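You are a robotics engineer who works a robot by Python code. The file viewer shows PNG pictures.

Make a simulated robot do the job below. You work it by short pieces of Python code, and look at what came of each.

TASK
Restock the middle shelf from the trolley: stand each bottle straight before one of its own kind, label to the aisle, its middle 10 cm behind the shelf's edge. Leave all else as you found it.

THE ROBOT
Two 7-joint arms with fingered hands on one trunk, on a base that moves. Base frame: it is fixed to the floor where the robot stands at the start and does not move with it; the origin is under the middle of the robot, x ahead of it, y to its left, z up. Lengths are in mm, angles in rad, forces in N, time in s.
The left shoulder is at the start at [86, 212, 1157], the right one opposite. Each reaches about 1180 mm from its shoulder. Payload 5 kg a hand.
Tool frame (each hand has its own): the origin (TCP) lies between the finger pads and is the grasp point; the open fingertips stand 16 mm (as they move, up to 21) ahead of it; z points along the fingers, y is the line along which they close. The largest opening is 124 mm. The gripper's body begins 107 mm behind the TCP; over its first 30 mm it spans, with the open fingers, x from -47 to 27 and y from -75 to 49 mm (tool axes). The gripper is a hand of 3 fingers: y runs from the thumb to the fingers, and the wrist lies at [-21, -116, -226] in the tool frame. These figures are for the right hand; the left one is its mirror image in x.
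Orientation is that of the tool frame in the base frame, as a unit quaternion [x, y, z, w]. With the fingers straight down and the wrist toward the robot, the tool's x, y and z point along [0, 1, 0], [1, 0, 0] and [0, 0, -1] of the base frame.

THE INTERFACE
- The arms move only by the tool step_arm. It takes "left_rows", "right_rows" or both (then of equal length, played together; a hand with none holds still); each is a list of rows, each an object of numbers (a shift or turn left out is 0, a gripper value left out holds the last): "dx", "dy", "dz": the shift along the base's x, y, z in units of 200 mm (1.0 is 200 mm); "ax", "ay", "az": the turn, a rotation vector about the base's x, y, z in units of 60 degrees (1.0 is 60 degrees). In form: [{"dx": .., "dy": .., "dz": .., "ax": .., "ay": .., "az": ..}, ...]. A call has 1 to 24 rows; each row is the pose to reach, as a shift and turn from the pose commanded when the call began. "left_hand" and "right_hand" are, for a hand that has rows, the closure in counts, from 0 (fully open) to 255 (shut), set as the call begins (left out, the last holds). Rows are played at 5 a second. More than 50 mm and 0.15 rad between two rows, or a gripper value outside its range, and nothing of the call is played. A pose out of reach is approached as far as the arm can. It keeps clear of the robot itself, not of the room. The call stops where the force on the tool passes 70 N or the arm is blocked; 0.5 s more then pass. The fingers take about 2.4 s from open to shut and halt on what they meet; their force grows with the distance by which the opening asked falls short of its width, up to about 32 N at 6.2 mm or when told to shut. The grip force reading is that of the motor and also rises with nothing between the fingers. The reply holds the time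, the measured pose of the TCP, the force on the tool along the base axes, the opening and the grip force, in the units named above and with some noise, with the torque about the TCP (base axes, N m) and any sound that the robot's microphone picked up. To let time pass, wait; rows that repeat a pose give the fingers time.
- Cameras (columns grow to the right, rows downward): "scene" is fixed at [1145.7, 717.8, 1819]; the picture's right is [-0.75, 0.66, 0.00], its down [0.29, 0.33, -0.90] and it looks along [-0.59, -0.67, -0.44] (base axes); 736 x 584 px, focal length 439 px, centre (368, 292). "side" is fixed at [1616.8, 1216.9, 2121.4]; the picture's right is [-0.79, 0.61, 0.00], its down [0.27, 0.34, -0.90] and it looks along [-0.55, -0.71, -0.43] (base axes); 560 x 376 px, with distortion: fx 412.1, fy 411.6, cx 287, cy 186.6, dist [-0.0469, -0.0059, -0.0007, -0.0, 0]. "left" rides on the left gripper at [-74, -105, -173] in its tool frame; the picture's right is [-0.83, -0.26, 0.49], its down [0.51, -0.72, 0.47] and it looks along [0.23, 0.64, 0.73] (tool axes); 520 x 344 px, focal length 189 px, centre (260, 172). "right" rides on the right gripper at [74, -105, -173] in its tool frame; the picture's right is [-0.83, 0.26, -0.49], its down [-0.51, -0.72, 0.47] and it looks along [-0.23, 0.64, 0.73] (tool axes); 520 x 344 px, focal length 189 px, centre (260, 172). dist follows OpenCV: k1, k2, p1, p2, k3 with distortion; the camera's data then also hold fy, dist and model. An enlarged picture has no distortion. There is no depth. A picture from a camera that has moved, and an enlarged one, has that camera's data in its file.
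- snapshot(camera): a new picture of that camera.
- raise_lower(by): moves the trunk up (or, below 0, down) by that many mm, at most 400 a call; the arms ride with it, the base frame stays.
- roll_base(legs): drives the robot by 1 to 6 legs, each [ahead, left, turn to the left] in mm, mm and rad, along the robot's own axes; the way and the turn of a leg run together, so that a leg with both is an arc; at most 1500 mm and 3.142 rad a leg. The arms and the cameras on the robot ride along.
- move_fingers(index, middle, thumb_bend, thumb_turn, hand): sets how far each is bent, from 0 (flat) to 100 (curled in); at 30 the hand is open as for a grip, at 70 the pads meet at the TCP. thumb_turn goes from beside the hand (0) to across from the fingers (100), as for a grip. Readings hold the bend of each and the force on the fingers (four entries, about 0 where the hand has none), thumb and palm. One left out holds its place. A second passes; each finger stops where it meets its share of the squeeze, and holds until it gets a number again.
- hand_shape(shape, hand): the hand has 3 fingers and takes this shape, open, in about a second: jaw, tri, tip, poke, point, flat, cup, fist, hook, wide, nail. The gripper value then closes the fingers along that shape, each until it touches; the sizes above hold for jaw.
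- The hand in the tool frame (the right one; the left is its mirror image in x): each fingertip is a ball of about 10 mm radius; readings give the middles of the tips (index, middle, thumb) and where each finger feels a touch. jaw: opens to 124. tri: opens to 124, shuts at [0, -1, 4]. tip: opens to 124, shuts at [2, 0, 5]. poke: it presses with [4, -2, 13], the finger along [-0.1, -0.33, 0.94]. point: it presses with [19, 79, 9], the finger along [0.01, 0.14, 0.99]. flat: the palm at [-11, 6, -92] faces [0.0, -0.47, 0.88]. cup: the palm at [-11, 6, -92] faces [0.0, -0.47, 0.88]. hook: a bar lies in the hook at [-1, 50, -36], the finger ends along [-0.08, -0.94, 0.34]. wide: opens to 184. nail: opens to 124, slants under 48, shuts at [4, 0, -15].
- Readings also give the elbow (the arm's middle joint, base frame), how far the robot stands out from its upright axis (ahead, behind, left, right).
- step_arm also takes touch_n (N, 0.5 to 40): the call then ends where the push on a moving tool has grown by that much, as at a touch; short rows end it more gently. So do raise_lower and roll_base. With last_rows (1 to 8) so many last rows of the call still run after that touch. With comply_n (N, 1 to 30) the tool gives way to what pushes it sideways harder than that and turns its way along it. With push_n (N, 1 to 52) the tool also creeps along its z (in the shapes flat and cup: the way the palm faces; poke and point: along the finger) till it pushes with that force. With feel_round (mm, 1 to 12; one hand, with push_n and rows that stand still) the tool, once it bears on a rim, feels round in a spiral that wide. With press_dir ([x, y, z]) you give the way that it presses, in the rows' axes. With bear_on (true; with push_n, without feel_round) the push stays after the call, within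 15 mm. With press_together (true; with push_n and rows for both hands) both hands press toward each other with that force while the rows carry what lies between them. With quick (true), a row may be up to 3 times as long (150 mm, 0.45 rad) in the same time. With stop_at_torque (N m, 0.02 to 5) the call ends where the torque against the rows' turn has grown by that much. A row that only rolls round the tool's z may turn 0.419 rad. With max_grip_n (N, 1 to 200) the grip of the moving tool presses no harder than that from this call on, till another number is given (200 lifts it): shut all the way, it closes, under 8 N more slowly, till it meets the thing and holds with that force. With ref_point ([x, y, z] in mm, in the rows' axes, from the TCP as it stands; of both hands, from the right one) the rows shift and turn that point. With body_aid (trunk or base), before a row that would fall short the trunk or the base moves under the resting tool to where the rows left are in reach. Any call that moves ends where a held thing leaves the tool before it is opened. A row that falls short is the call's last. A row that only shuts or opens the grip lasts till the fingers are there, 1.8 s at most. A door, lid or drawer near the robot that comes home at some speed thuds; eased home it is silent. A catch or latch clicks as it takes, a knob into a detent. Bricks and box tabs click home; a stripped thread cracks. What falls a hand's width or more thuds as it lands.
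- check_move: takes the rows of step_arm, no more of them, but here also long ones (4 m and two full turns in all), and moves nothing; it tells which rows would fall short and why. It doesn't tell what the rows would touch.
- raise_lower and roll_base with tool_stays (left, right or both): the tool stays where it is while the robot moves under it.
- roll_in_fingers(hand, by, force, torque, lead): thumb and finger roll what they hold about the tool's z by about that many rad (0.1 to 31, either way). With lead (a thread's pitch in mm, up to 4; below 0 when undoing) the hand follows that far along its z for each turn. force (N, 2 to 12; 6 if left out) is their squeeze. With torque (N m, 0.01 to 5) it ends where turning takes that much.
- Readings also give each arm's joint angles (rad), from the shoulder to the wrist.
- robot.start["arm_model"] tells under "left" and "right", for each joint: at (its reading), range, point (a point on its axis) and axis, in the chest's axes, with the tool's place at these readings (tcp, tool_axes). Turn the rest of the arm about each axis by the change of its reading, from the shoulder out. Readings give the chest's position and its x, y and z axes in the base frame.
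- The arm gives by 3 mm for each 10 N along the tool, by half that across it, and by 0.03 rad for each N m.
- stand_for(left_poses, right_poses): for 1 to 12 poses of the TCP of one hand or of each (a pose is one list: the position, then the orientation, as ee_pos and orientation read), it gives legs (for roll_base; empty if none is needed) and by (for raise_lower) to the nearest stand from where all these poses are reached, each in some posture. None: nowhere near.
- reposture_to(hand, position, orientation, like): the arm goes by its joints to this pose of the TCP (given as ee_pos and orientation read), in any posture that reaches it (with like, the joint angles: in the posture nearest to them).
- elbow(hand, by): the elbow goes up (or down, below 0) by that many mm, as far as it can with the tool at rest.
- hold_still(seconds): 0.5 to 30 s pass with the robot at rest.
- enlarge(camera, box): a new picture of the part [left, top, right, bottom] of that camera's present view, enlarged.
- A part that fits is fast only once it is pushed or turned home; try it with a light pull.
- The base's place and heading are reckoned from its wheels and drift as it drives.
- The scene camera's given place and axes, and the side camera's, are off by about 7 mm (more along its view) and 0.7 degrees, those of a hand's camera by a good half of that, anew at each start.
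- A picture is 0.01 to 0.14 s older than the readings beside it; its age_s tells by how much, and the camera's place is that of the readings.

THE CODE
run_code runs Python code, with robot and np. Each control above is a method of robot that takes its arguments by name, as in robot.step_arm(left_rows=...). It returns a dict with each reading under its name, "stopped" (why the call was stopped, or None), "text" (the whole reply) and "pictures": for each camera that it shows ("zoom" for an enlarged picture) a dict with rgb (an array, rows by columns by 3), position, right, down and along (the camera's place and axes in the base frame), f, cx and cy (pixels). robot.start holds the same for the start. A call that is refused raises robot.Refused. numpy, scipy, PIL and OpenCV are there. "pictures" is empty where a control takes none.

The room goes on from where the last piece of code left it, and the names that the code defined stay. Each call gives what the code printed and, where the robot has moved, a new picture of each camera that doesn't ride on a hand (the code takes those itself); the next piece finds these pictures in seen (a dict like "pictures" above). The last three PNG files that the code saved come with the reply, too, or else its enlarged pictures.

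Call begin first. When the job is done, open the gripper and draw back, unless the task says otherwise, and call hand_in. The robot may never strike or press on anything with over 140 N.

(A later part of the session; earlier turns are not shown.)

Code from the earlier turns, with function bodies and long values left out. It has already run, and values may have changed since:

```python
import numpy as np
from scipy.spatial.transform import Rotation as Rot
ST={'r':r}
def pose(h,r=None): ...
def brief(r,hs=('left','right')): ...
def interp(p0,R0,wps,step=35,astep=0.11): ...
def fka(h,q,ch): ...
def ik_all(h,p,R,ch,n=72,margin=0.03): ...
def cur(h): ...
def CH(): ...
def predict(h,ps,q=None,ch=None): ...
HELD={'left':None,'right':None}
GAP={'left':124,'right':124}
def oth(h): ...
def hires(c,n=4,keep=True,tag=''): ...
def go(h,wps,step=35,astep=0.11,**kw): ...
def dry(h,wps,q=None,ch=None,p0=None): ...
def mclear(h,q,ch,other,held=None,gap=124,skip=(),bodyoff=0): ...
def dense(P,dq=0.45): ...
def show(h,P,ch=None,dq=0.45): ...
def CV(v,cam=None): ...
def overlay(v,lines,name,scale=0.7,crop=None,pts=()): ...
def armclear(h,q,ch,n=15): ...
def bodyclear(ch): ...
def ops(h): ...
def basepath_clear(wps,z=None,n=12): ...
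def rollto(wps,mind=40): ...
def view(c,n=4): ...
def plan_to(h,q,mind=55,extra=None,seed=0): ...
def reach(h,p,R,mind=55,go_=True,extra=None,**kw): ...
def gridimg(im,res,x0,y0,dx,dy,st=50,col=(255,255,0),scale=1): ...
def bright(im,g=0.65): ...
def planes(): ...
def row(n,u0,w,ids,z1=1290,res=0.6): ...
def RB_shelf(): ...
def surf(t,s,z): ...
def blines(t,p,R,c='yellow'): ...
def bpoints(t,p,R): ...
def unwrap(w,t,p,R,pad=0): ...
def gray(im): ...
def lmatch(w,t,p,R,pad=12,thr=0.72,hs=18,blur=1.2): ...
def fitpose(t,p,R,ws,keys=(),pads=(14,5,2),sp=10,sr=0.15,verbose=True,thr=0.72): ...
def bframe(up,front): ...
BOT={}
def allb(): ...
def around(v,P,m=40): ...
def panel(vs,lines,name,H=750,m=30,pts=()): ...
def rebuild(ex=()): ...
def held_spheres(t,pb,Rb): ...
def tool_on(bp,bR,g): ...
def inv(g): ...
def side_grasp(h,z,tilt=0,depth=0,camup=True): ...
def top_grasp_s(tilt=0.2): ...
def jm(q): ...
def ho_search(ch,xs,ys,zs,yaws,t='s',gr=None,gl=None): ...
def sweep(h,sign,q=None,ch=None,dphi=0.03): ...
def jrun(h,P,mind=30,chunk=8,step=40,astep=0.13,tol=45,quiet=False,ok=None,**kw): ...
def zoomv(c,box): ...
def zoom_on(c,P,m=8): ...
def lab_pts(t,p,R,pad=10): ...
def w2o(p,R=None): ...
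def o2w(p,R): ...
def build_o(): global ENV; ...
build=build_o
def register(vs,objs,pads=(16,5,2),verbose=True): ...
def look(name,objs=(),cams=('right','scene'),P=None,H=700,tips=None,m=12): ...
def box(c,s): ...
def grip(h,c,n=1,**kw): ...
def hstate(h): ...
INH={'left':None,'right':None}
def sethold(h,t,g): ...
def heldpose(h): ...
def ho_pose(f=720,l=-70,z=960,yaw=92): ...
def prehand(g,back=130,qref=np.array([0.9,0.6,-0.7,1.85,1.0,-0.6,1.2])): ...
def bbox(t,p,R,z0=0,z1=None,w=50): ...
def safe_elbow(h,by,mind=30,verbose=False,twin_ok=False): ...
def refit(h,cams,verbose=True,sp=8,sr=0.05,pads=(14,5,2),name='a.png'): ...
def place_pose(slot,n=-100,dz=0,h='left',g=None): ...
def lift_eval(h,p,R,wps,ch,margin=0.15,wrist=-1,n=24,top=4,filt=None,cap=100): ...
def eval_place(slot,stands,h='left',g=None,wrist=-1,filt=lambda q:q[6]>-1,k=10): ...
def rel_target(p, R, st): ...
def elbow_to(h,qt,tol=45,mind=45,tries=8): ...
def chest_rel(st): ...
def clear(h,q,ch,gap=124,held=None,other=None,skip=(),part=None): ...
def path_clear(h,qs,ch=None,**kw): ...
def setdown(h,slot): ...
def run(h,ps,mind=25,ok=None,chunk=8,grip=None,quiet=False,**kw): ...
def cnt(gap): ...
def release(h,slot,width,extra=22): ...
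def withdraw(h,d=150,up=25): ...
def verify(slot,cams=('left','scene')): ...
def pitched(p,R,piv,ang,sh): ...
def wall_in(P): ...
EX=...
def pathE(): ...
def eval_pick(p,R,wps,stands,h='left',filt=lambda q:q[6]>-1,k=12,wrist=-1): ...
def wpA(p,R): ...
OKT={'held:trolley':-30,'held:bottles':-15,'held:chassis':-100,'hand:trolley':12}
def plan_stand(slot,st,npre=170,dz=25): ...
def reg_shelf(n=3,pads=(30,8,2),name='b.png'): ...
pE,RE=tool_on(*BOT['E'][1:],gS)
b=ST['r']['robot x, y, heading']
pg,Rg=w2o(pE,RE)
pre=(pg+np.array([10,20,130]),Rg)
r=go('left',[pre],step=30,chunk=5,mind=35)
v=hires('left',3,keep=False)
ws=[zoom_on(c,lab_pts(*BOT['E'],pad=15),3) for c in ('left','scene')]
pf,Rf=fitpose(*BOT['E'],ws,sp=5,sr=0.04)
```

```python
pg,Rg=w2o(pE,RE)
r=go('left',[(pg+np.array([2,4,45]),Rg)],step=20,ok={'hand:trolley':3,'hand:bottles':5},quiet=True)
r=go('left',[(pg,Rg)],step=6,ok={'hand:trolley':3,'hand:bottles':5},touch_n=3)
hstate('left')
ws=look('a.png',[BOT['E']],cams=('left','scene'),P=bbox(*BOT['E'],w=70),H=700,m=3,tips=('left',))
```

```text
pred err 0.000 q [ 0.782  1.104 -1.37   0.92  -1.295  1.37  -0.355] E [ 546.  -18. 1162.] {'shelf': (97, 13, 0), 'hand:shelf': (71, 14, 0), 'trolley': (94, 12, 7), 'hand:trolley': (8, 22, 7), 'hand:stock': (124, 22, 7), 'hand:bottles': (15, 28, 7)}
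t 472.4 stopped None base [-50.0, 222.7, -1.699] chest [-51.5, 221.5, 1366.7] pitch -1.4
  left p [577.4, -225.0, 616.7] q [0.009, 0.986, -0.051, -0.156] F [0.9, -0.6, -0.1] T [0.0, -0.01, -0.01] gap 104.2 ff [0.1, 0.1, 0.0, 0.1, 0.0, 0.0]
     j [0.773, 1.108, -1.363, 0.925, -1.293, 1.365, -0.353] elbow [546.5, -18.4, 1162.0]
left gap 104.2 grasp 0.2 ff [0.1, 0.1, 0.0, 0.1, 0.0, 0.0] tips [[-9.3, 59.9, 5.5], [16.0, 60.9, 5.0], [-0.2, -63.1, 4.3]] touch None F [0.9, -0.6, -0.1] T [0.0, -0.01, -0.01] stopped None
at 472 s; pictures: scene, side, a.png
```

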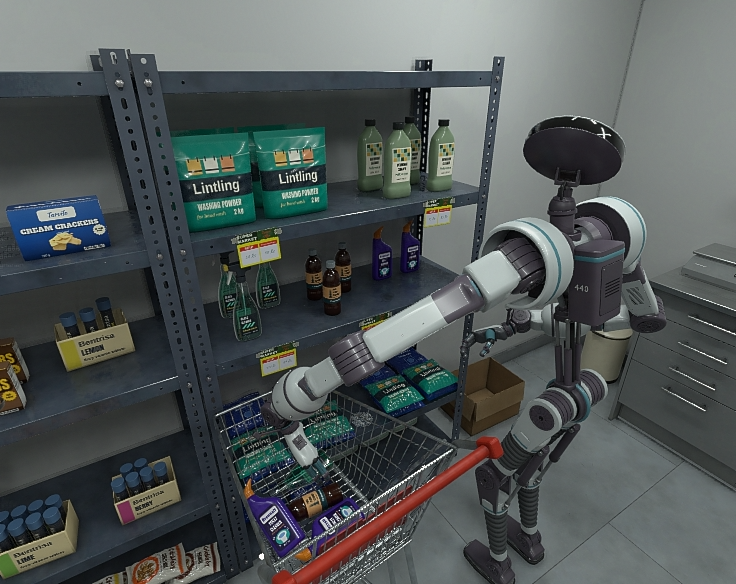

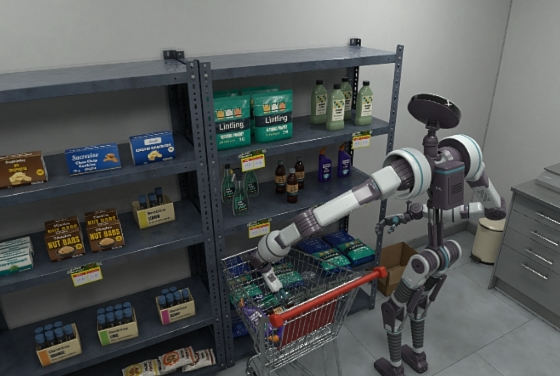

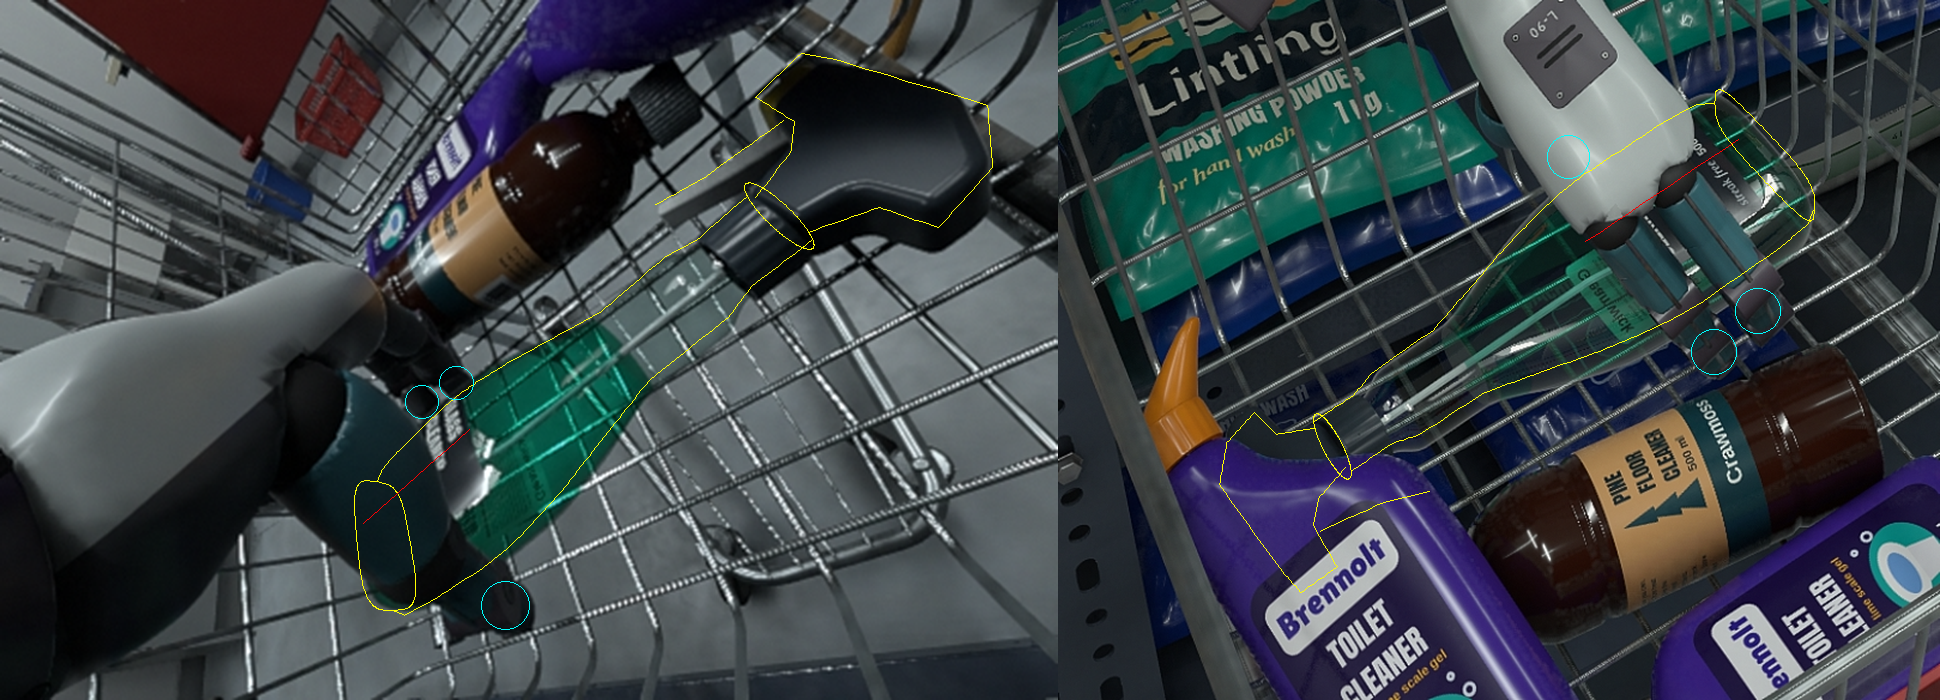

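```python
r=go('left',[(pg+[0,0,-2],Rg)],step=2,ok={'hand:trolley':3,'hand:bottles':5},touch_n=3,quiet=True)
r=grip('left',255,n=3,max_grip_n=8); hstate('left')
r=grip('left',255,n=3,max_grip_n=32); hstate('left')
r=grip('left',255,n=3); hstate('left')
t,p,R=BOT['E']; sethold('left','s',tool_on(*inv(o2w(*pose('left'))),(p+[0,0,-2],R)))
pf,Rf=refit('left',('left','scene'),sp=5,sr=0.04)
hp=heldpose('left')
ws=look('a.png',[hp],cams=('left','scene'),P=bbox(*hp,w=70),H=700,m=3,tips=('left',))
```

```text
left gap 82.1 grasp 7.9 ff [4.6, 3.3, 0.0, 0.0, 7.4, 0.0] tips [[-8.8, 49.4, 5.8], [16.3, 52.0, 4.8], [-0.4, -52.3, 4.3]] touch [[-7.5, 42.0, 5.0], [17.2, 44.7, 4.6], [-0.5, -43.0, 3.2]] F [-0.1, 0.9, 0.8] T [0.0, -0.01, -0.01] stopped None
left gap 78.4 grasp 32.3 ff [20.6, 10.7, 0.0, 0.1, 31.7, 0.1] tips [[-7.8, 48.7, 5.2], [15.5, 50.6, 6.0], [0.3, -50.0, 3.9]] touch [[-7.6, 42.1, 4.5], [16.6, 44.5, 5.1], [-0.5, -43.3, 3.8]] F [-1.2, -1.6, 0.7] T [-0.04, 0.02, 0.02] stopped None
left gap 77.9 grasp 31.5 ff [20.4, 10.7, 0.0, 0.1, 31.8, 0.0] tips [[-7.8, 48.7, 5.2], [15.5, 50.6, 6.0], [0.3, -50.0, 3.9]] touch [[-8.4, 41.8, 4.6], [16.4, 45.5, 5.5], [0.0, -44.1, 3.5]] F [-0.1, 0.3, 0.3] T [-0.01, -0.05, -0.01] stopped None
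s base [ 512.8 -216.2  619.6] up [ 0.999  0.013 -0.044] front [0.041 0.168 0.985] n [(52, 0.12), (26, 0.12)] keys []
change [-1.   0.5 -0.3] [-3.9  1.8  0.1]
at 477 s; pictures: scene, side, a.png
```

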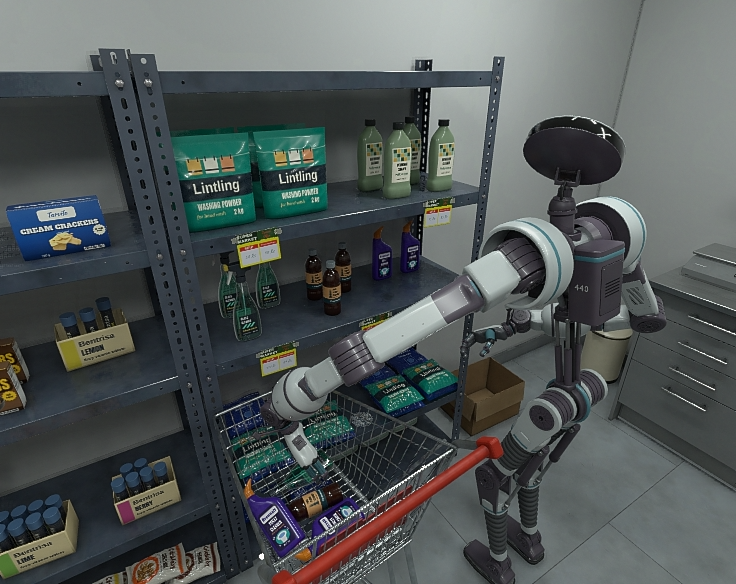

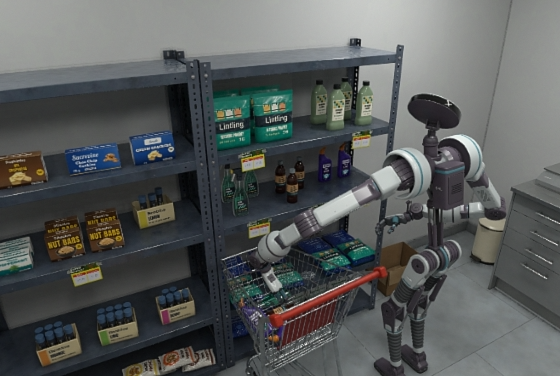

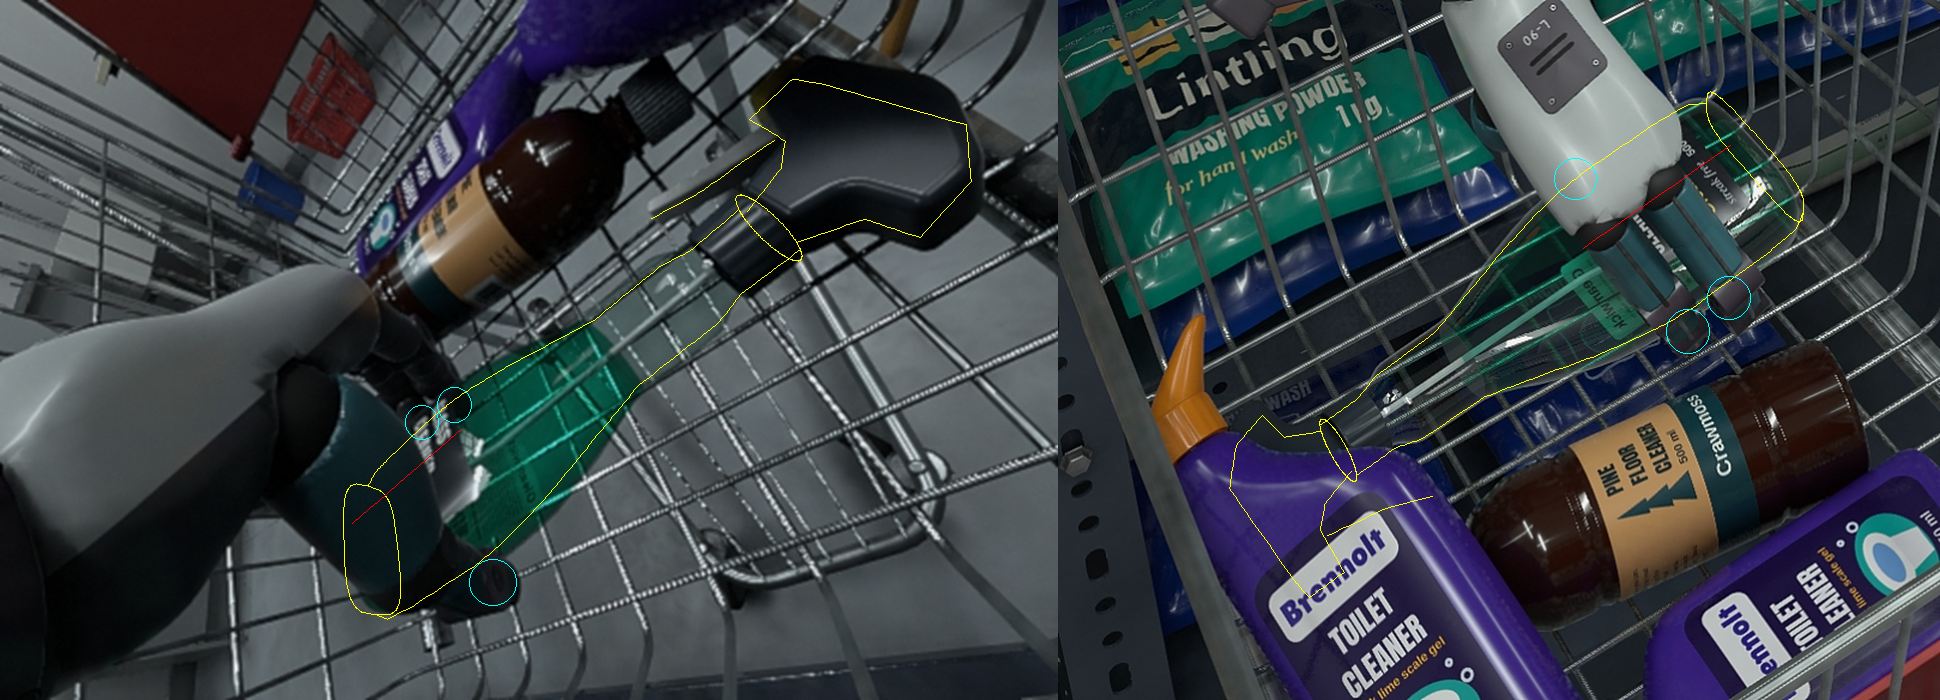

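```python
t,p,R=BOT['E']; sethold('left','s',tool_on(*inv(o2w(*pose('left'))),(p+[0,0,-1],R)))
gE=inv(INH['left'][1:])
wp=[w2o(*tool_on(*pitched(p,R,np.array([0,14,270.]),a,np.array(s,float)),gE)) for a,s in EX]
dry('left',wp)
okE=dict(OKT); okE['hand:trolley']=3; okE['hand:bottles']=5
r=go('left',wp[:3],step=8,astep=0.04,ok=okE,touch_n=10,chunk=12); hstate('left')
hp=heldpose('left')
ws=look('a.png',[hp,BOT['F']],cams=('left','scene'),P=bbox(*hp,w=90),H=700,m=3,tips=('left',))
```

```text
err 0.000 q [ 0.767  1.666 -1.179  1.491 -0.985  1.645 -0.431] E [ 631.  110. 1381.] {'shelf': (106, 13, 0), 'hand:shelf': (82, 14, 6), 'held:shelf': (129, 36, 0), 'trolley': (91, 13, 8), 'hand:trolley': (10, 27, 0), 'held:trolley': (-7, 39, 0), 'hand:stock': (136, 22, 0), 'held:stock': (139, 36, 0), 'hand:bottles': (28, 28, 0), 'held:bottles': (7, 43, 8)}
pred err 0.001 q [ 0.758  1.148 -1.293  0.854 -1.103  1.566 -0.646] E [ 558.   -8. 1176.] {'shelf': (106, 13, 0), 'hand:shelf': (85, 14, 8), 'held:shelf': (129, 36, 0), 'trolley': (95, 12, 0), 'hand:trolley': (10, 27, 0), 'held:trolley': (-7, 39, 0), 'hand:stock': (136, 22, 0), 'held:stock': (139, 36, 0), 'hand:bottles': (28, 28, 0), 'held:bottles': (10, 43, 0)}
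t 479.8 stopped None base [-50.0, 222.7, -1.699] chest [-51.4, 220.0, 1367.2] pitch -1.4
  left p [576.7, -218.2, 675.7] q [0.018, 0.953, -0.047, -0.299] F [-0.6, 0.2, -5.5] T [0.01, 0.07, 0.01] gap 77.6 ff [20.8, 11.1, 0.0, 0.0, 31.2, 0.0]
     j [0.756, 1.15, -1.288, 0.857, -1.115, 1.566, -0.646] elbow [557.4, -8.7, 1178.7]
  >> left_touch: [[-8.4, 42.1, 5.2], [16.0, 44.3, 3.8], [0.4, -42.8, 4.2]]
left gap 77.6 grasp 32.2 ff [20.8, 11.1, 0.0, 0.0, 31.2, 0.0] tips [[-7.8, 48.7, 5.2], [15.0, 51.6, 4.9], [-0.9, -49.8, 3.4]] touch [[-8.4, 42.1, 5.2], [16.0, 44.3, 3.8], [0.4, -42.8, 4.2]] F [-0.6, 0.2, -5.5] T [0.01, 0.07, 0.01] stopped None
at 480 s; pictures: scene, side, a.png
```

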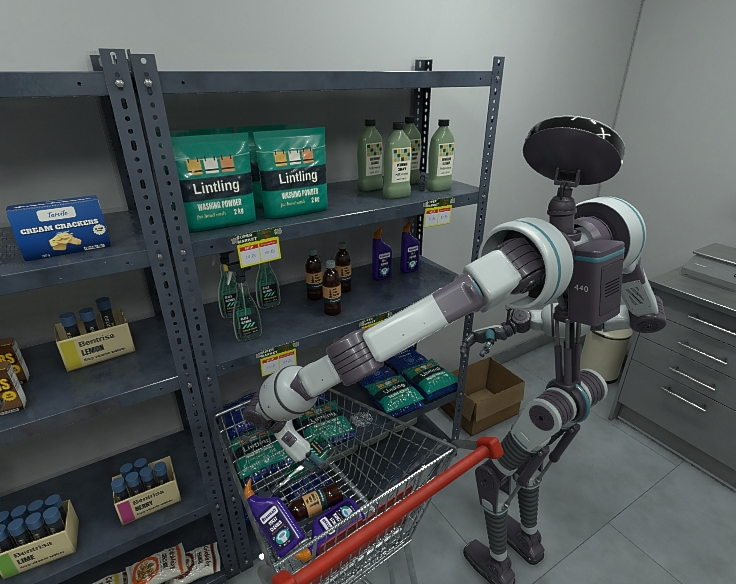

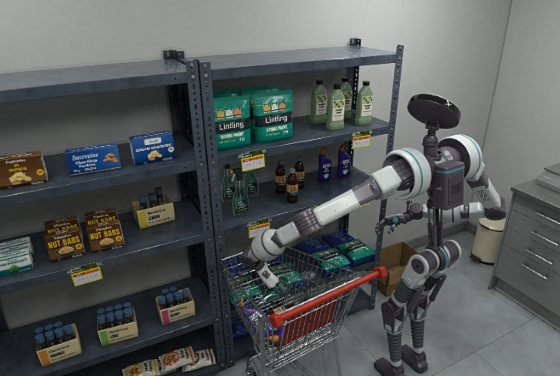

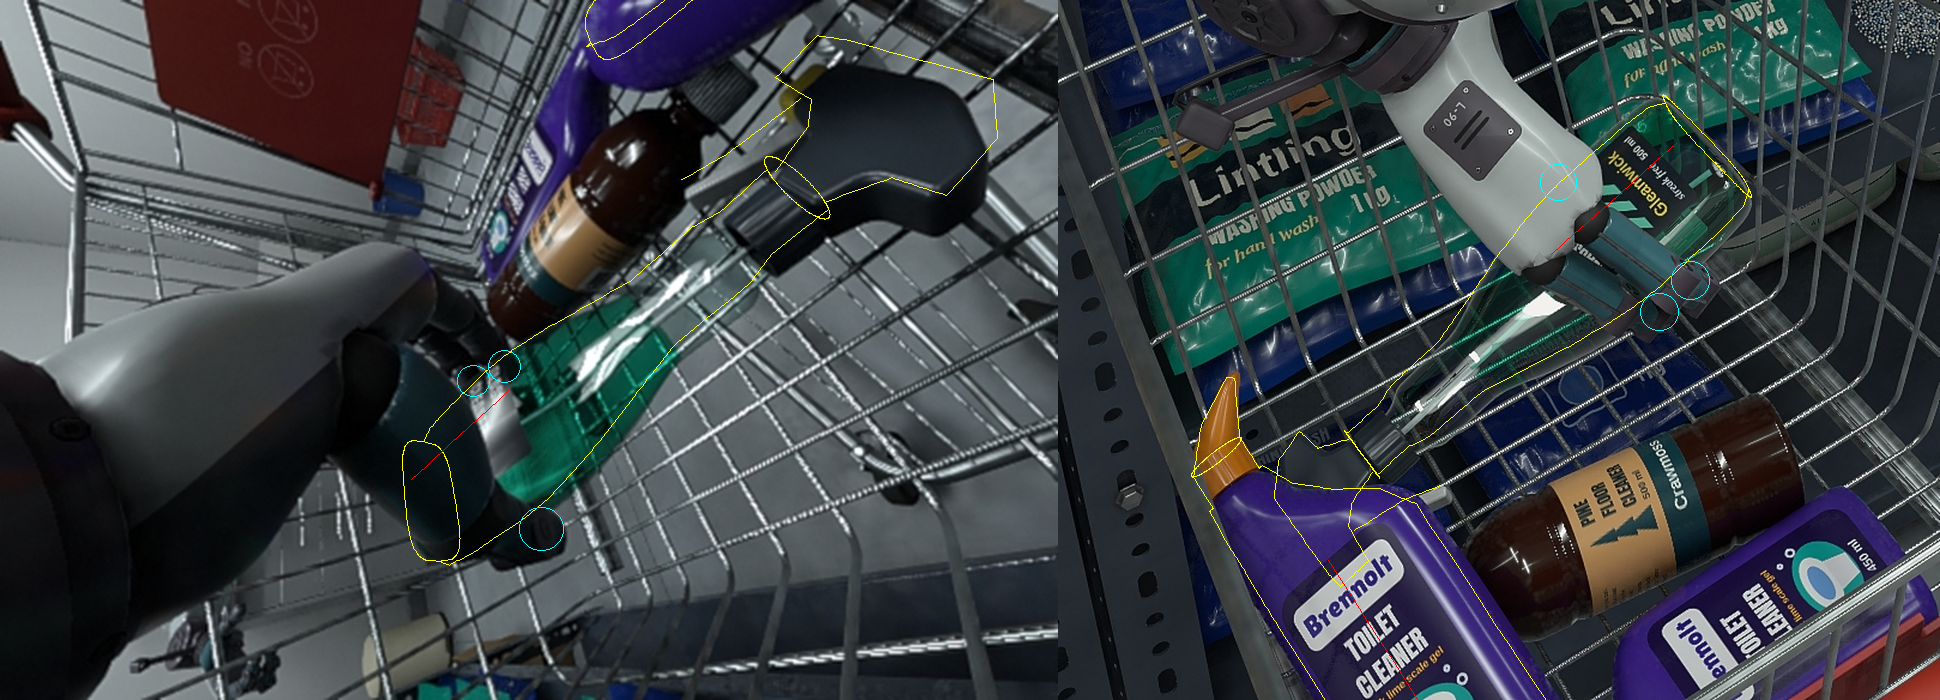

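```python
wp2=[(p_+np.array([0,0,6]),R_) for p_,R_ in wp[3:7]]
r=go('left',wp2,step=10,astep=0.04,ok=okE,touch_n=4,chunk=12); hstate('left')
hp=heldpose('left')
ws=look('a.png',[hp,BOT['F']],cams=('left','scene'),P=bbox(*hp,w=90),H=700,m=3,tips=('left',))
```

```text
pred err 0.001 q [ 0.729  1.363 -1.212  1.104 -0.88   1.772 -0.74 ] E [ 604.   38. 1256.] {'shelf': (112, 13, 0), 'hand:shelf': (82, 14, 2), 'trolley': (93, 13, 7), 'hand:trolley': (44, 14, 7), 'held:trolley': (13, 45, 0), 'hand:bottles': (49, 27, 0), 'held:bottles': (8, 43, 7)}
t 486.9 stopped None base [-50.0, 222.8, -1.699] chest [-51.6, 220.3, 1367.2] pitch -1.4
  left p [545.0, -194.7, 824.3] q [0.019, 0.89, -0.043, -0.453] F [0.4, 0.6, -5.0] T [0.02, 0.05, 0.04] gap 78.0 ff [19.9, 11.3, 0.0, 0.0, 30.5, 0.0]
     j [0.716, 1.358, -1.189, 1.096, -0.881, 1.784, -0.735] elbow [602.8, 39.7, 1254.8]
  >> left_touch: [[-9.7, 43.3, 4.9], [15.5, 45.1, 5.0], [0.5, -42.9, 3.7]]
left gap 78.0 grasp 32.2 ff [19.9, 11.3, 0.0, 0.0, 30.5, 0.0] tips [[-9.2, 49.4, 5.6], [14.9, 51.9, 4.7], [-0.9, -49.8, 3.4]] touch [[-9.7, 43.3, 4.9], [15.5, 45.1, 5.0], [0.5, -42.9, 3.7]] F [0.4, 0.6, -5.0] T [0.02, 0.05, 0.04] stopped None
at 487 s; pictures: scene, side, a.png
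```

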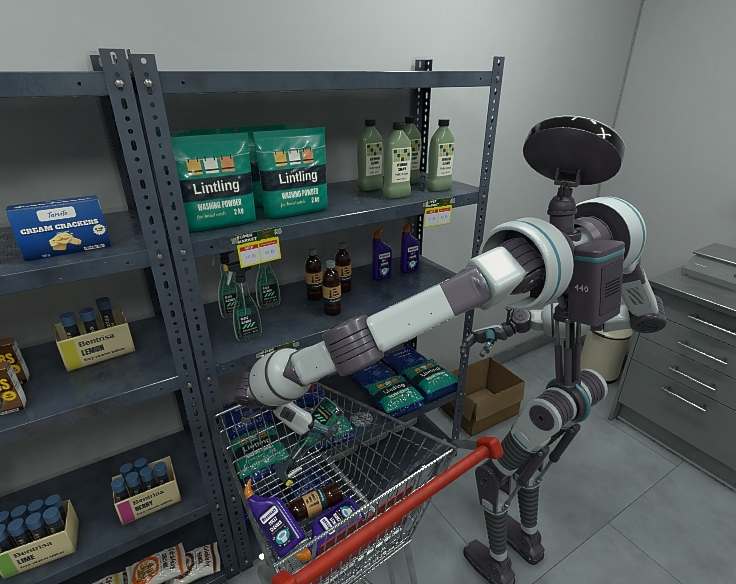

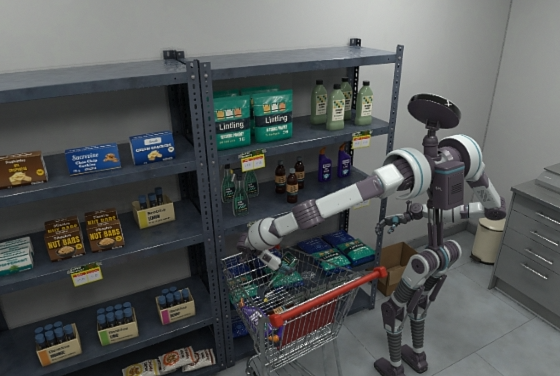

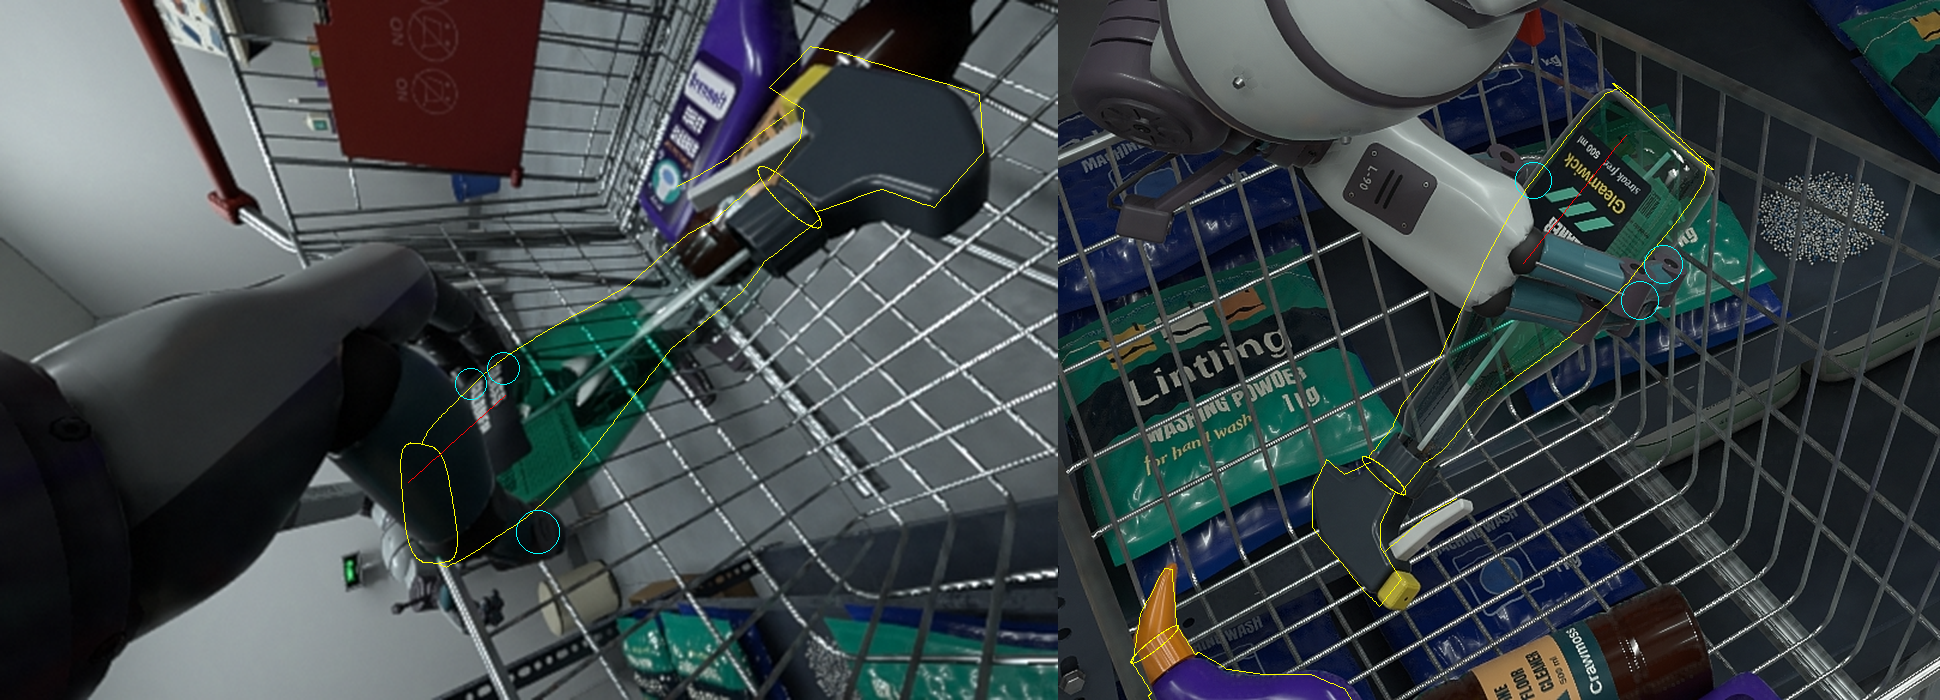

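```python
BOT.pop('E'); rebuild()
t_,pb,Rb=heldpose('left')
pt,Rt=w2o(pE+np.array([-10,70,430]),Rot.from_rotvec([0,-0.15,0]).as_matrix()@RE)
wp3=[wp[7],wp[8],(pt,Rt)]
dry('left',wp3)
r=go('left',wp3,step=25,astep=0.07,ok={'held:bottles':10,'held:trolley':15},chunk=6); hstate('left')
hp=heldpose('left'); print(hp)
```

```text
err 0.000 q [ 0.781  1.849 -0.983  1.864 -1.226  1.671  0.076] E [ 625.  155. 1460.] {'shelf': (149, 13, 0), 'hand:shelf': (93, 14, 0), 'hand:trolley': (66, 31, 0), 'held:trolley': (29, 35, 0), 'held:bottles': (51, 43, 0)}
pred err 0.000 q [ 0.779  1.849 -0.982  1.864 -1.226  1.671  0.076] E [ 625.  154. 1460.] {'shelf': (149, 13, 0), 'hand:shelf': (94, 14, 0), 'hand:trolley': (66, 31, 0), 'held:trolley': (29, 35, 0), 'held:bottles': (51, 43, 0)}
t 490.7 stopped None base [-50.0, 222.7, -1.699] chest [-52.0, 223.8, 1370.7] pitch -1.3
  left p [570.1, -157.3, 1045.0] q [0.015, 0.996, -0.051, -0.077] F [0.0, -0.2, -5.3] T [-0.01, 0.08, 0.02] gap 78.0 ff [19.6, 12.1, 0.0, 0.0, 30.9, 0.0]
     j [0.794, 1.831, -0.998, 1.857, -1.244, 1.682, 0.084] elbow [626.6, 154.4, 1454.9]
  >> left_touch: [[-9.2, 42.5, 4.9], [16.6, 44.9, 5.2], [0.0, -42.9, 4.4]]
left gap 78.0 grasp 31.8 ff [19.6, 12.1, 0.0, 0.0, 30.9, 0.0] tips [[-9.2, 49.4, 5.6], [14.9, 51.9, 4.7], [-0.2, -49.3, 3.8]] touch [[-9.2, 42.5, 4.9], [16.6, 44.9, 5.2], [0.0, -42.9, 4.4]] F [0.0, -0.2, -5.3] T [-0.01, 0.08, 0.02] stopped None
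('s', array([ 504.749, -145.992, 1039.349]), array([[-0.009,  0.148,  0.989],
       [-0.995, -0.101,  0.006],
       [ 0.101, -0.984,  0.148]]))
at 491 s; pictures: scene, side
```

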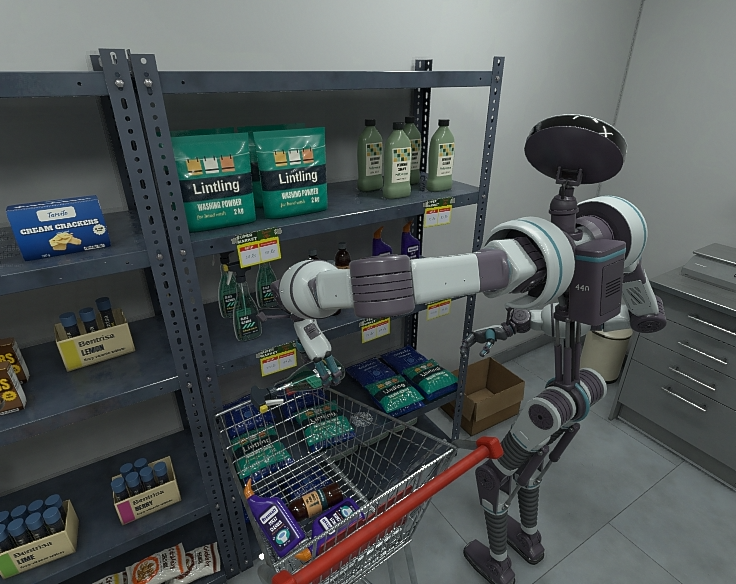

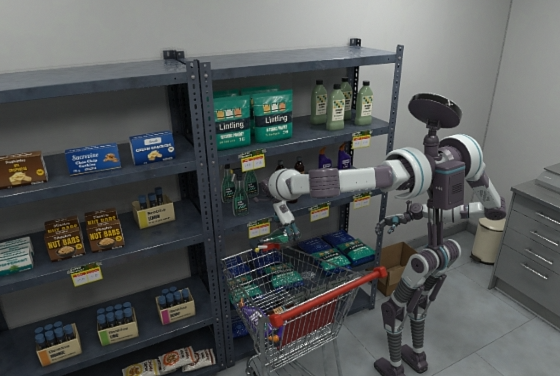

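```python
eval_place('s2',[(x,y,th,z) for x in (-400,-300,-200) for y in (300,400) for th in (-0.6,-0.8,-1.1,-1.4) for z in (1311,)],filt=None,k=12)
```

```text
s2 (-400, 300, -1.1, 1311) 301 127 0.68 [ 1.24   0.275  0.093  0.948  0.512 -0.567  0.988] [ 0.924  0.463  0.237  1.401  0.701 -0.79   1.008] [ 102.   73. 1038.]
s2 (-400, 300, -1.4, 1311) 322 119 0.94 [ 0.977  0.544  0.336  1.185  0.536 -0.651  1.095] [ 0.579  0.66   0.605  1.533  0.782 -0.791  1.081] [116.  70. 994.]
s2 (-400, 400, -1.4, 1311) 416 122 0.78 [ 1.236  0.526  0.173  0.814  0.532 -0.481  1.047] [ 0.783  0.675  0.399  1.342  0.691 -0.701  1.133] [ 117.   92. 1068.]
s2 (-300, 400, -1.1, 1311) 387 105 0.52 [ 1.307  0.121  0.032  0.862  0.219 -0.491  1.216] [ 0.967  0.31   0.121  1.453  0.42  -0.78   1.203] [ 149.  113. 1055.]
s2 (-200, 300, -1.4, 1311) 307 104 0.46 [ 0.915  0.056  0.546  1.655  0.146 -0.878  1.025] [ 0.659  0.148  0.724  2.014  0.421 -1.099  0.993] [110.  18. 915.]
s2 (-200, 400, -1.4, 1311) 368 105 0.47 [ 1.07   0.071  0.487  1.372  0.048 -0.733  1.078] [ 0.79   0.149  0.605  1.827  0.294 -0.998  1.031] [124.  63. 963.]
s2 (-300, 300, -1.1, 1311) 287 99 0.58 [ 1.089  0.174  0.09   1.255  0.278 -0.68   1.201] [ 0.801  0.369  0.231  1.67   0.52  -0.87   1.18 ] [144.  85. 976.]
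s2 (-400, 300, -0.8, 1311) 288 131 0.44 [ 1.524  0.053 -0.385  0.477  0.869 -0.316  0.878] [ 1.178  0.381 -0.304  1.187  0.773 -0.604  1.137] [ 113.   93. 1144.]
s2 (-300, 300, -0.8, 1311) 254 95 0.46 [ 1.29   0.054 -0.389  0.965  0.32  -0.505  1.423] [ 1.036  0.366 -0.318  1.485  0.515 -0.701  1.412] [ 179.  129. 1044.]
s2 (-300, 400, -1.4, 1311) 406 91 0.81 [ 1.08   0.41   0.21   1.15   0.25  -0.616  1.312] [ 0.687  0.556  0.41   1.612  0.48  -0.799  1.32 ] [166. 108. 999.]
s2 (-300, 300, -1.4, 1311) 307 90 0.72 [ 0.871  0.425  0.334  1.453  0.325 -0.75   1.284] [ 0.499  0.542  0.592  1.796  0.597 -0.867  1.259] [163.  82. 944.]
s2 (-200, 300, -1.1, 1311) 290 88 0.39 [ 0.99  -0.012  0.148  1.47   0.093 -0.775  1.208] [ 0.734  0.158  0.272  1.888  0.351 -0.988  1.164] [153.  72. 938.]
at 491 s; pictures: none, as the robot has not moved
```

```python
def flip_plan(h,qg,mind=70,a=0.42,s=None):
    q0=cur(h); ch=CH(); o=oth(h); best=None
    for s_ in ([s] if s else (0.8,0.7,0.9,0.6,1.0,0.5,0.4,0.3,0.2,0.0)):
        qf=q0+(qg-q0)*s_; A=qf.copy(); B=qf.copy(); A[5]=a*np.sign(q0[5]); B[5]=a*np.sign(qg[5])
        segs=[(q0,A),(A,B),(B,qg)]
        c=[min(mclear(h,q,ch,o,HELD[h],GAP[h]) for q in [u]+list(dense([u,v],0.08))) for u,v in segs]
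        print(s_,np.round(c))
        if min(c)>=mind: return [q0,A,B,qg]
    return None
def preplace(slot,st,n=230,dz=60,h='left',qref=None):
    ch=chest_rel(st); p,R=w2o(*place_pose(slot,h=h)); p2,_=w2o(*place_pose(slot,100,15,h=h)); p3,_=w2o(*place_pose(slot,n,dz,h=h))
    b=lift_eval(h,p,R,[(p2,R)],ch,n=72,top=8,wrist=-1,cap=110); print(b)
    qs,e=predict(h,interp(p,R,[(p2,R),(p3,R)]),b[2],ch); print(e,qs[-1],path_clear(h,qs,ch,held=HELD[h],gap=GAP[h])); return qs[-1]
b=ST['r']['robot x, y, heading']
r=rollto([(-300,330,b[2]),(-440,520,b[2])]); build(); brief(r,('left',))
```

```text
{'left': (105, 'hand:shelf', 14, [-72.73, 232.45, -1.7]), 'right': (78, 'hand:shelf', 19, [-72.73, 232.45, -1.7]), 'body': (283, [-72.73, 232.45, -1.7])}
stand 18 [-430.3, 519.2, -1.697]
t 496.2 stopped None base [-430.3, 519.2, -1.697] chest [-433.2, 522.6, 1369.5] pitch -1.3
  left p [189.4, 140.4, 1046.1] q [0.014, 0.995, -0.051, -0.079] F [0.3, -0.1, -5.3] T [-0.02, 0.07, 0.0] gap 78.0 ff [19.9, 11.6, 0.0, 0.1, 30.8, 0.1]
     j [0.794, 1.833, -0.998, 1.857, -1.243, 1.681, 0.082] elbow [248.1, 456.0, 1452.5]
  >> left_touch: [[-9.2, 42.4, 5.6], [16.4, 44.5, 4.3], [0.1, -42.8, 4.8]]
at 496 s; pictures: scene, side
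```

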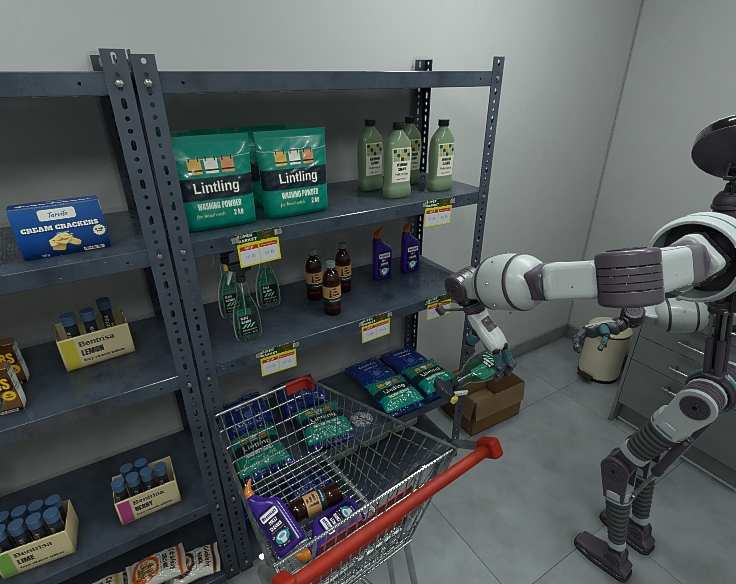

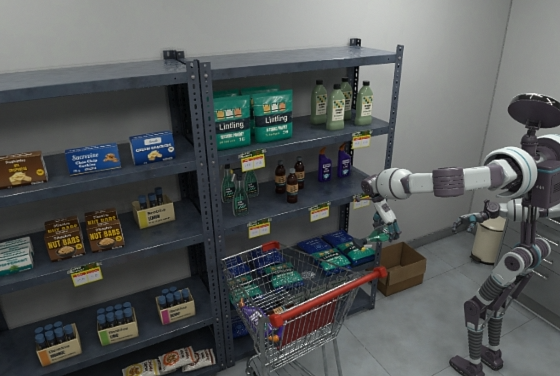

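```python
for st in [(-380,300,-1.1),(-380,300,-1.3),(-330,320,-1.2),(-300,340,-1.3)]:
    print(st); q=preplace('s2',st)
```

```text
(-380, 300, -1.1)
(np.float64(138.45925515840383), np.float64(0.6266705315492973), array([ 1.129,  0.225,  0.105,  0.69 ,  0.664, -0.404,  0.752]), array([ 0.768,  0.387,  0.235,  1.261,  0.733, -0.69 ,  0.868]))
0.0004961751437581145 [ 0.611  0.515  0.364  1.475  0.862 -0.836  0.894] {'hand:shelf': (45, 31, 0), 'held:shelf': (-2, 35, 0), 'trolley': (110, 11, 9), 'held:stock': (113, 45, 1), 'hand:placed': (38, 27, 0), 'held:placed': (48, 35, 0)}
(-380, 300, -1.3)
(np.float64(133.7625925812624), np.float64(0.7849182840806197), array([ 0.947,  0.383,  0.263,  0.934,  0.573, -0.501,  0.894]), array([ 0.576,  0.518,  0.441,  1.385,  0.75 , -0.71 ,  0.939]))
7.365404534351345e-05 [ 0.378  0.613  0.622  1.568  0.906 -0.834  0.942] {'hand:shelf': (45, 31, 0), 'held:shelf': (-2, 35, 0), 'trolley': (104, 11, 9), 'held:stock': (113, 45, 1), 'hand:placed': (38, 27, 0), 'held:placed': (48, 35, 0)}
(-330, 320, -1.2)
(np.float64(131.61902584938733), np.float64(0.6497573674424286), array([ 0.993,  0.248,  0.159,  0.928,  0.434, -0.474,  1.005]), array([ 0.642,  0.41 ,  0.29 ,  1.428,  0.616, -0.707,  1.035]))
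7.541854974600638e-05 [ 0.462  0.533  0.44   1.639  0.776 -0.833  1.048] {'hand:shelf': (45, 31, 0), 'held:shelf': (-2, 35, 0), 'trolley': (89, 11, 9), 'held:stock': (113, 45, 1), 'hand:placed': (38, 27, 0), 'held:placed': (48, 35, 0)}
(-300, 340, -1.3)
(np.float64(119.5303480331396), np.float64(0.6894539276837017), array([ 0.917,  0.288,  0.214,  1.04 ,  0.331, -0.509,  1.124]), array([ 0.551,  0.439,  0.357,  1.52 ,  0.545, -0.715,  1.141]))
4.091810287447539e-05 [ 0.348  0.548  0.528  1.731  0.719 -0.83   1.147] {'hand:shelf': (45, 31, 0), 'held:shelf': (-2, 35, 0), 'trolley': (76, 11, 9), 'held:stock': (113, 45, 1), 'hand:placed': (38, 27, 0), 'held:placed': (48, 35, 0)}
at 496 s; pictures: none, as the robot has not moved
```

```python
stP=(-380,300,-1.2); qpre=preplace('s2',stP,n=200,dz=70)
q0=cur('left'); qm=q0+(qpre-q0)*0.5; qm[5]=0.9
show('left',[q0,qm],dq=0.3)
for q in dense([q0,qm],0.3):
    k=fka('left',q,CH()); print((k['R']@INH['left'][2])[:,2])
```

```text
(np.float64(135.8670828298748), np.float64(0.7089626101663025), array([ 1.036,  0.308,  0.177,  0.826,  0.602, -0.457,  0.84 ]), array([ 0.676,  0.459,  0.328,  1.328,  0.739, -0.7  ,  0.909]))
0.00015455414501146532 [ 0.557  0.557  0.443  1.506  0.828 -0.837  0.952] {'hand:shelf': (45, 31, 0), 'held:shelf': (-2, 35, 0), 'trolley': (130, 11, 9), 'held:stock': (113, 45, 1), 'hand:placed': (38, 27, 0), 'held:placed': (48, 35, 0)}
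[ 0.764  1.674 -0.818  1.813 -0.984  1.486  0.191] E [ 248.  408. 1399.] W [ 157.  -12. 1293.] p [  55.   15. 1062.] 184
[ 0.735  1.514 -0.638  1.769 -0.725  1.29   0.299] E [ 241.  367. 1340.] W [ 120.  -58. 1307.] p [ -63.  -86. 1132.] 189
[ 0.705  1.355 -0.457  1.725 -0.466  1.095  0.408] E [ 224.  332. 1280.] W [  96.  -91. 1320.] p [-135. -163. 1240.] 56
[ 0.675  1.195 -0.277  1.682 -0.207  0.9    0.517] E [ 197.  303. 1220.] W [  88. -112. 1328.] p [-142. -217. 1355.] 0
[ 0.967  0.156 -0.201]
[ 0.764  0.289 -0.576]
[ 0.372  0.396 -0.839]
[-0.119  0.489 -0.864]
at 496 s; pictures: none, as the robot has not moved
```

```python
def eval_place2(slot,stands,h='left',g=None,wrist=1,k=12,chf=None):
    out=[]
    for st in stands:
        ch=(chf or chest_rel)(st); bc=bodyclear(ch)
        if bc<90: continue
        p,R=w2o(*place_pose(slot,h=h,g=g)); p2,_=w2o(*place_pose(slot,150,25,h=h,g=g))
        b=lift_eval(h,p,R,[(p2,R)],ch,n=48,top=5,wrist=wrist)
        if b[2] is not None: out.append((min(b[0],100)+200*min(b[1],0.6)+100*min(abs(b[2][5]),0.6),st,round(bc),round(b[0]),round(b[1],2),b[2],b[3],fka(h,b[2],ch)['E'].round()))
    out.sort(key=lambda a:-a[0])
    for a in out[:k]: print(slot,*a[1:])
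eval_place2('s2',[(x,y,th) for x in (-480,-400,-320) for y in (180,260,340) for th in (-0.9,-1.2,-1.5)])
```

```text
s2 (-480, 180, -1.5) 213 122 0.48 [ 0.644  0.623  0.661  1.093 -2.289  0.663 -2.455] [ 0.229  0.666  1.045  1.367 -2.022  0.89  -2.523] [  39.    6. 1043.]
s2 (-480, 260, -1.5) 286 129 0.49 [ 0.836  0.653  0.502  0.845 -2.264  0.542 -2.514] [ 0.326  0.716  0.874  1.272 -2.064  0.782 -2.468] [  50.   30. 1093.]
s2 (-480, 180, -1.2) 200 127 0.45 [ 0.958  0.45   0.297  0.87  -2.266  0.578 -2.549] [ 0.56   0.63   0.552  1.264 -2.053  0.818 -2.511] [  41.   17. 1087.]
s2 (-400, 180, -0.9) 184 132 0.47 [ 1.028  0.187 -0.04   0.898 -2.392  0.508 -2.354] [ 0.702  0.464  0.125  1.37  -2.176  0.75  -2.328] [  76.   56. 1082.]
s2 (-400, 180, -1.5) 221 129 0.42 [ 0.441  0.632  0.517  1.358 -2.441  0.604 -2.042] [-0.079  0.666  0.936  1.624 -2.028  0.687 -2.196] [ 114.   72. 1011.]
s2 (-400, 180, -1.2) 209 126 0.41 [ 0.768  0.559  0.004  1.178 -2.448  0.503 -1.975] [ 0.233  0.857  0.305  1.532 -2.064  0.515 -2.013] [ 129.   94. 1049.]
s2 (-400, 260, -1.5) 301 130 0.38 [ 0.628  0.651  0.356  1.155 -2.486  0.521 -2.023] [ 0.038  0.741  0.764  1.535 -2.139  0.616 -2.079] [ 122.   88. 1045.]
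s2 (-400, 260, -1.2) 284 106 0.43 [ 0.979  0.559 -0.256  0.916 -2.428  0.363 -1.894] [ 0.44   0.942 -0.015  1.417 -2.189  0.401 -1.786] [ 145.  112. 1105.]
s2 (-400, 340, -1.5) 376 106 0.41 [ 0.848  0.708  0.067  0.877 -2.455  0.371 -1.952] [ 0.114  0.897  0.5    1.414 -2.234  0.461 -1.836] [ 139.  108. 1104.]
s2 (-400, 340, -1.2) 360 136 0.41 [ 1.241  0.352 -0.019  0.445 -2.184  0.288 -2.551] [ 0.676  0.61   0.186  1.265 -2.29   0.613 -2.149] [ 102.   78. 1178.]
s2 (-320, 180, -1.5) 217 121 0.24 [ 0.474  0.394  0.642  1.567 -2.624  0.754 -2.101] [ 0.051  0.448  0.994  1.843 -2.223  0.877 -2.192] [103.  39. 960.]
s2 (-400, 260, -0.9) 261 135 0.4 [ 1.288  0.165 -0.36   0.434 -1.939  0.271 -2.589] [ 0.856  0.593 -0.274  1.224 -2.139  0.512 -2.103] [  99.   74. 1185.]
at 496 s; pictures: none, as the robot has not moved
```

```python
def preplace(slot,st,n=230,dz=60,h='left',wrist=1):
    ch=chest_rel(st); p,R=w2o(*place_pose(slot,h=h)); p2,_=w2o(*place_pose(slot,100,15,h=h)); p3,_=w2o(*place_pose(slot,n,dz,h=h))
    c=[(q,) for q in ik_all(h,p,R,ch,120,0.2) if q[5]*wrist>0.25 and q[1]<1.5]; best=None
    for (q,) in c:
        s=min(armclear(h,q,ch,14),110)+200*min(jm(q),0.6)+100*min(abs(q[5]),0.6)
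        if best is None or s>best[0]: best=(s,q)
    qs,e=predict(h,interp(p,R,[(p2,R),(p3,R)]),best[1],ch); print(best[1],'->',qs[-1],'e %.3f'%e,path_clear(h,qs,ch,held=HELD[h],gap=GAP[h]),'right',min(v[0] for k,v in clear('right',cur('right'),ch,GAP['right']).items())); return qs[-1]
stP=(-470,230,-1.3); qpre=preplace('s2',stP,n=220,dz=80)
def upz(q,h='left'): return (fka(h,q,CH())['R']@INH[h][2])[2,2]
b=ST['r']['robot x, y, heading']
print(mclear('left',qpre,CH(),oth('left'),HELD['left'],GAP['left']))
P=plan_to('left',qpre,mind=70,extra=lambda q:upz(q)>-0.2)
show('left',P,dq=0.3); print([round(upz(q),2) for q in dense(P,0.3)])
```

```text
[ 0.934  0.582  0.146  0.829 -2.199  0.468 -2.406] -> [ 0.284  0.846  0.608  1.371 -1.919  0.731 -2.31 ] e 0.000 {'hand:shelf': (45, 31, 0), 'held:shelf': (-2, 35, 0), 'trolley': (133, 11, 9), 'held:stock': (113, 45, 1), 'hand:placed': (38, 27, 0), 'held:placed': (48, 35, 0)} right 110
91.41138593369507
[ 0.666  1.684 -0.707  1.779 -1.367  1.559 -0.216] E [ 247.  406. 1406.] W [ 170.  -18. 1306.] p [ 147.   -3. 1053.] 163
[ 0.539  1.534 -0.415  1.701 -1.491  1.436 -0.515] E [ 243.  375. 1348.] W [ 159.  -60. 1324.] p [ 110. -118. 1081.] 149
[ 0.411  1.385 -0.124  1.623 -1.615  1.314 -0.813] E [ 233.  362. 1284.] W [ 180.  -76. 1330.] p [ 107. -197. 1118.] 103
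[ 0.283  1.235  0.167  1.545 -1.739  1.192 -1.112] E [ 218.  369. 1219.] W [ 233.  -63. 1317.] p [ 156. -236. 1147.] 84
[ 0.156  1.086  0.458  1.467 -1.863  1.07  -1.41 ] E [ 198.  395. 1157.] W [ 309.  -16. 1280.] p [ 257. -227. 1148.] 85
[ 0.198  1.006  0.508  1.435 -1.881  0.957 -1.71 ] E [ 180.  389. 1126.] W [ 325.   -8. 1260.] p [ 273. -236. 1159.] 76
[ 0.241  0.926  0.558  1.403 -1.9    0.844 -2.01 ] E [ 159.  380. 1096.] W [ 337.   -2. 1235.] p [ 294. -242. 1163.] 77
[ 0.284  0.846  0.608  1.371 -1.919  0.731 -2.31 ] E [ 136.  369. 1069.] W [ 345.    3. 1206.] p [ 317. -245. 1158.] 91
[np.float64(0.08), np.float64(0.15), np.float64(0.33), np.float64(0.54), np.float64(0.73), np.float64(0.88), np.float64(0.97), np.float64(1.0)]
at 496 s; pictures: none, as the robot has not moved
```

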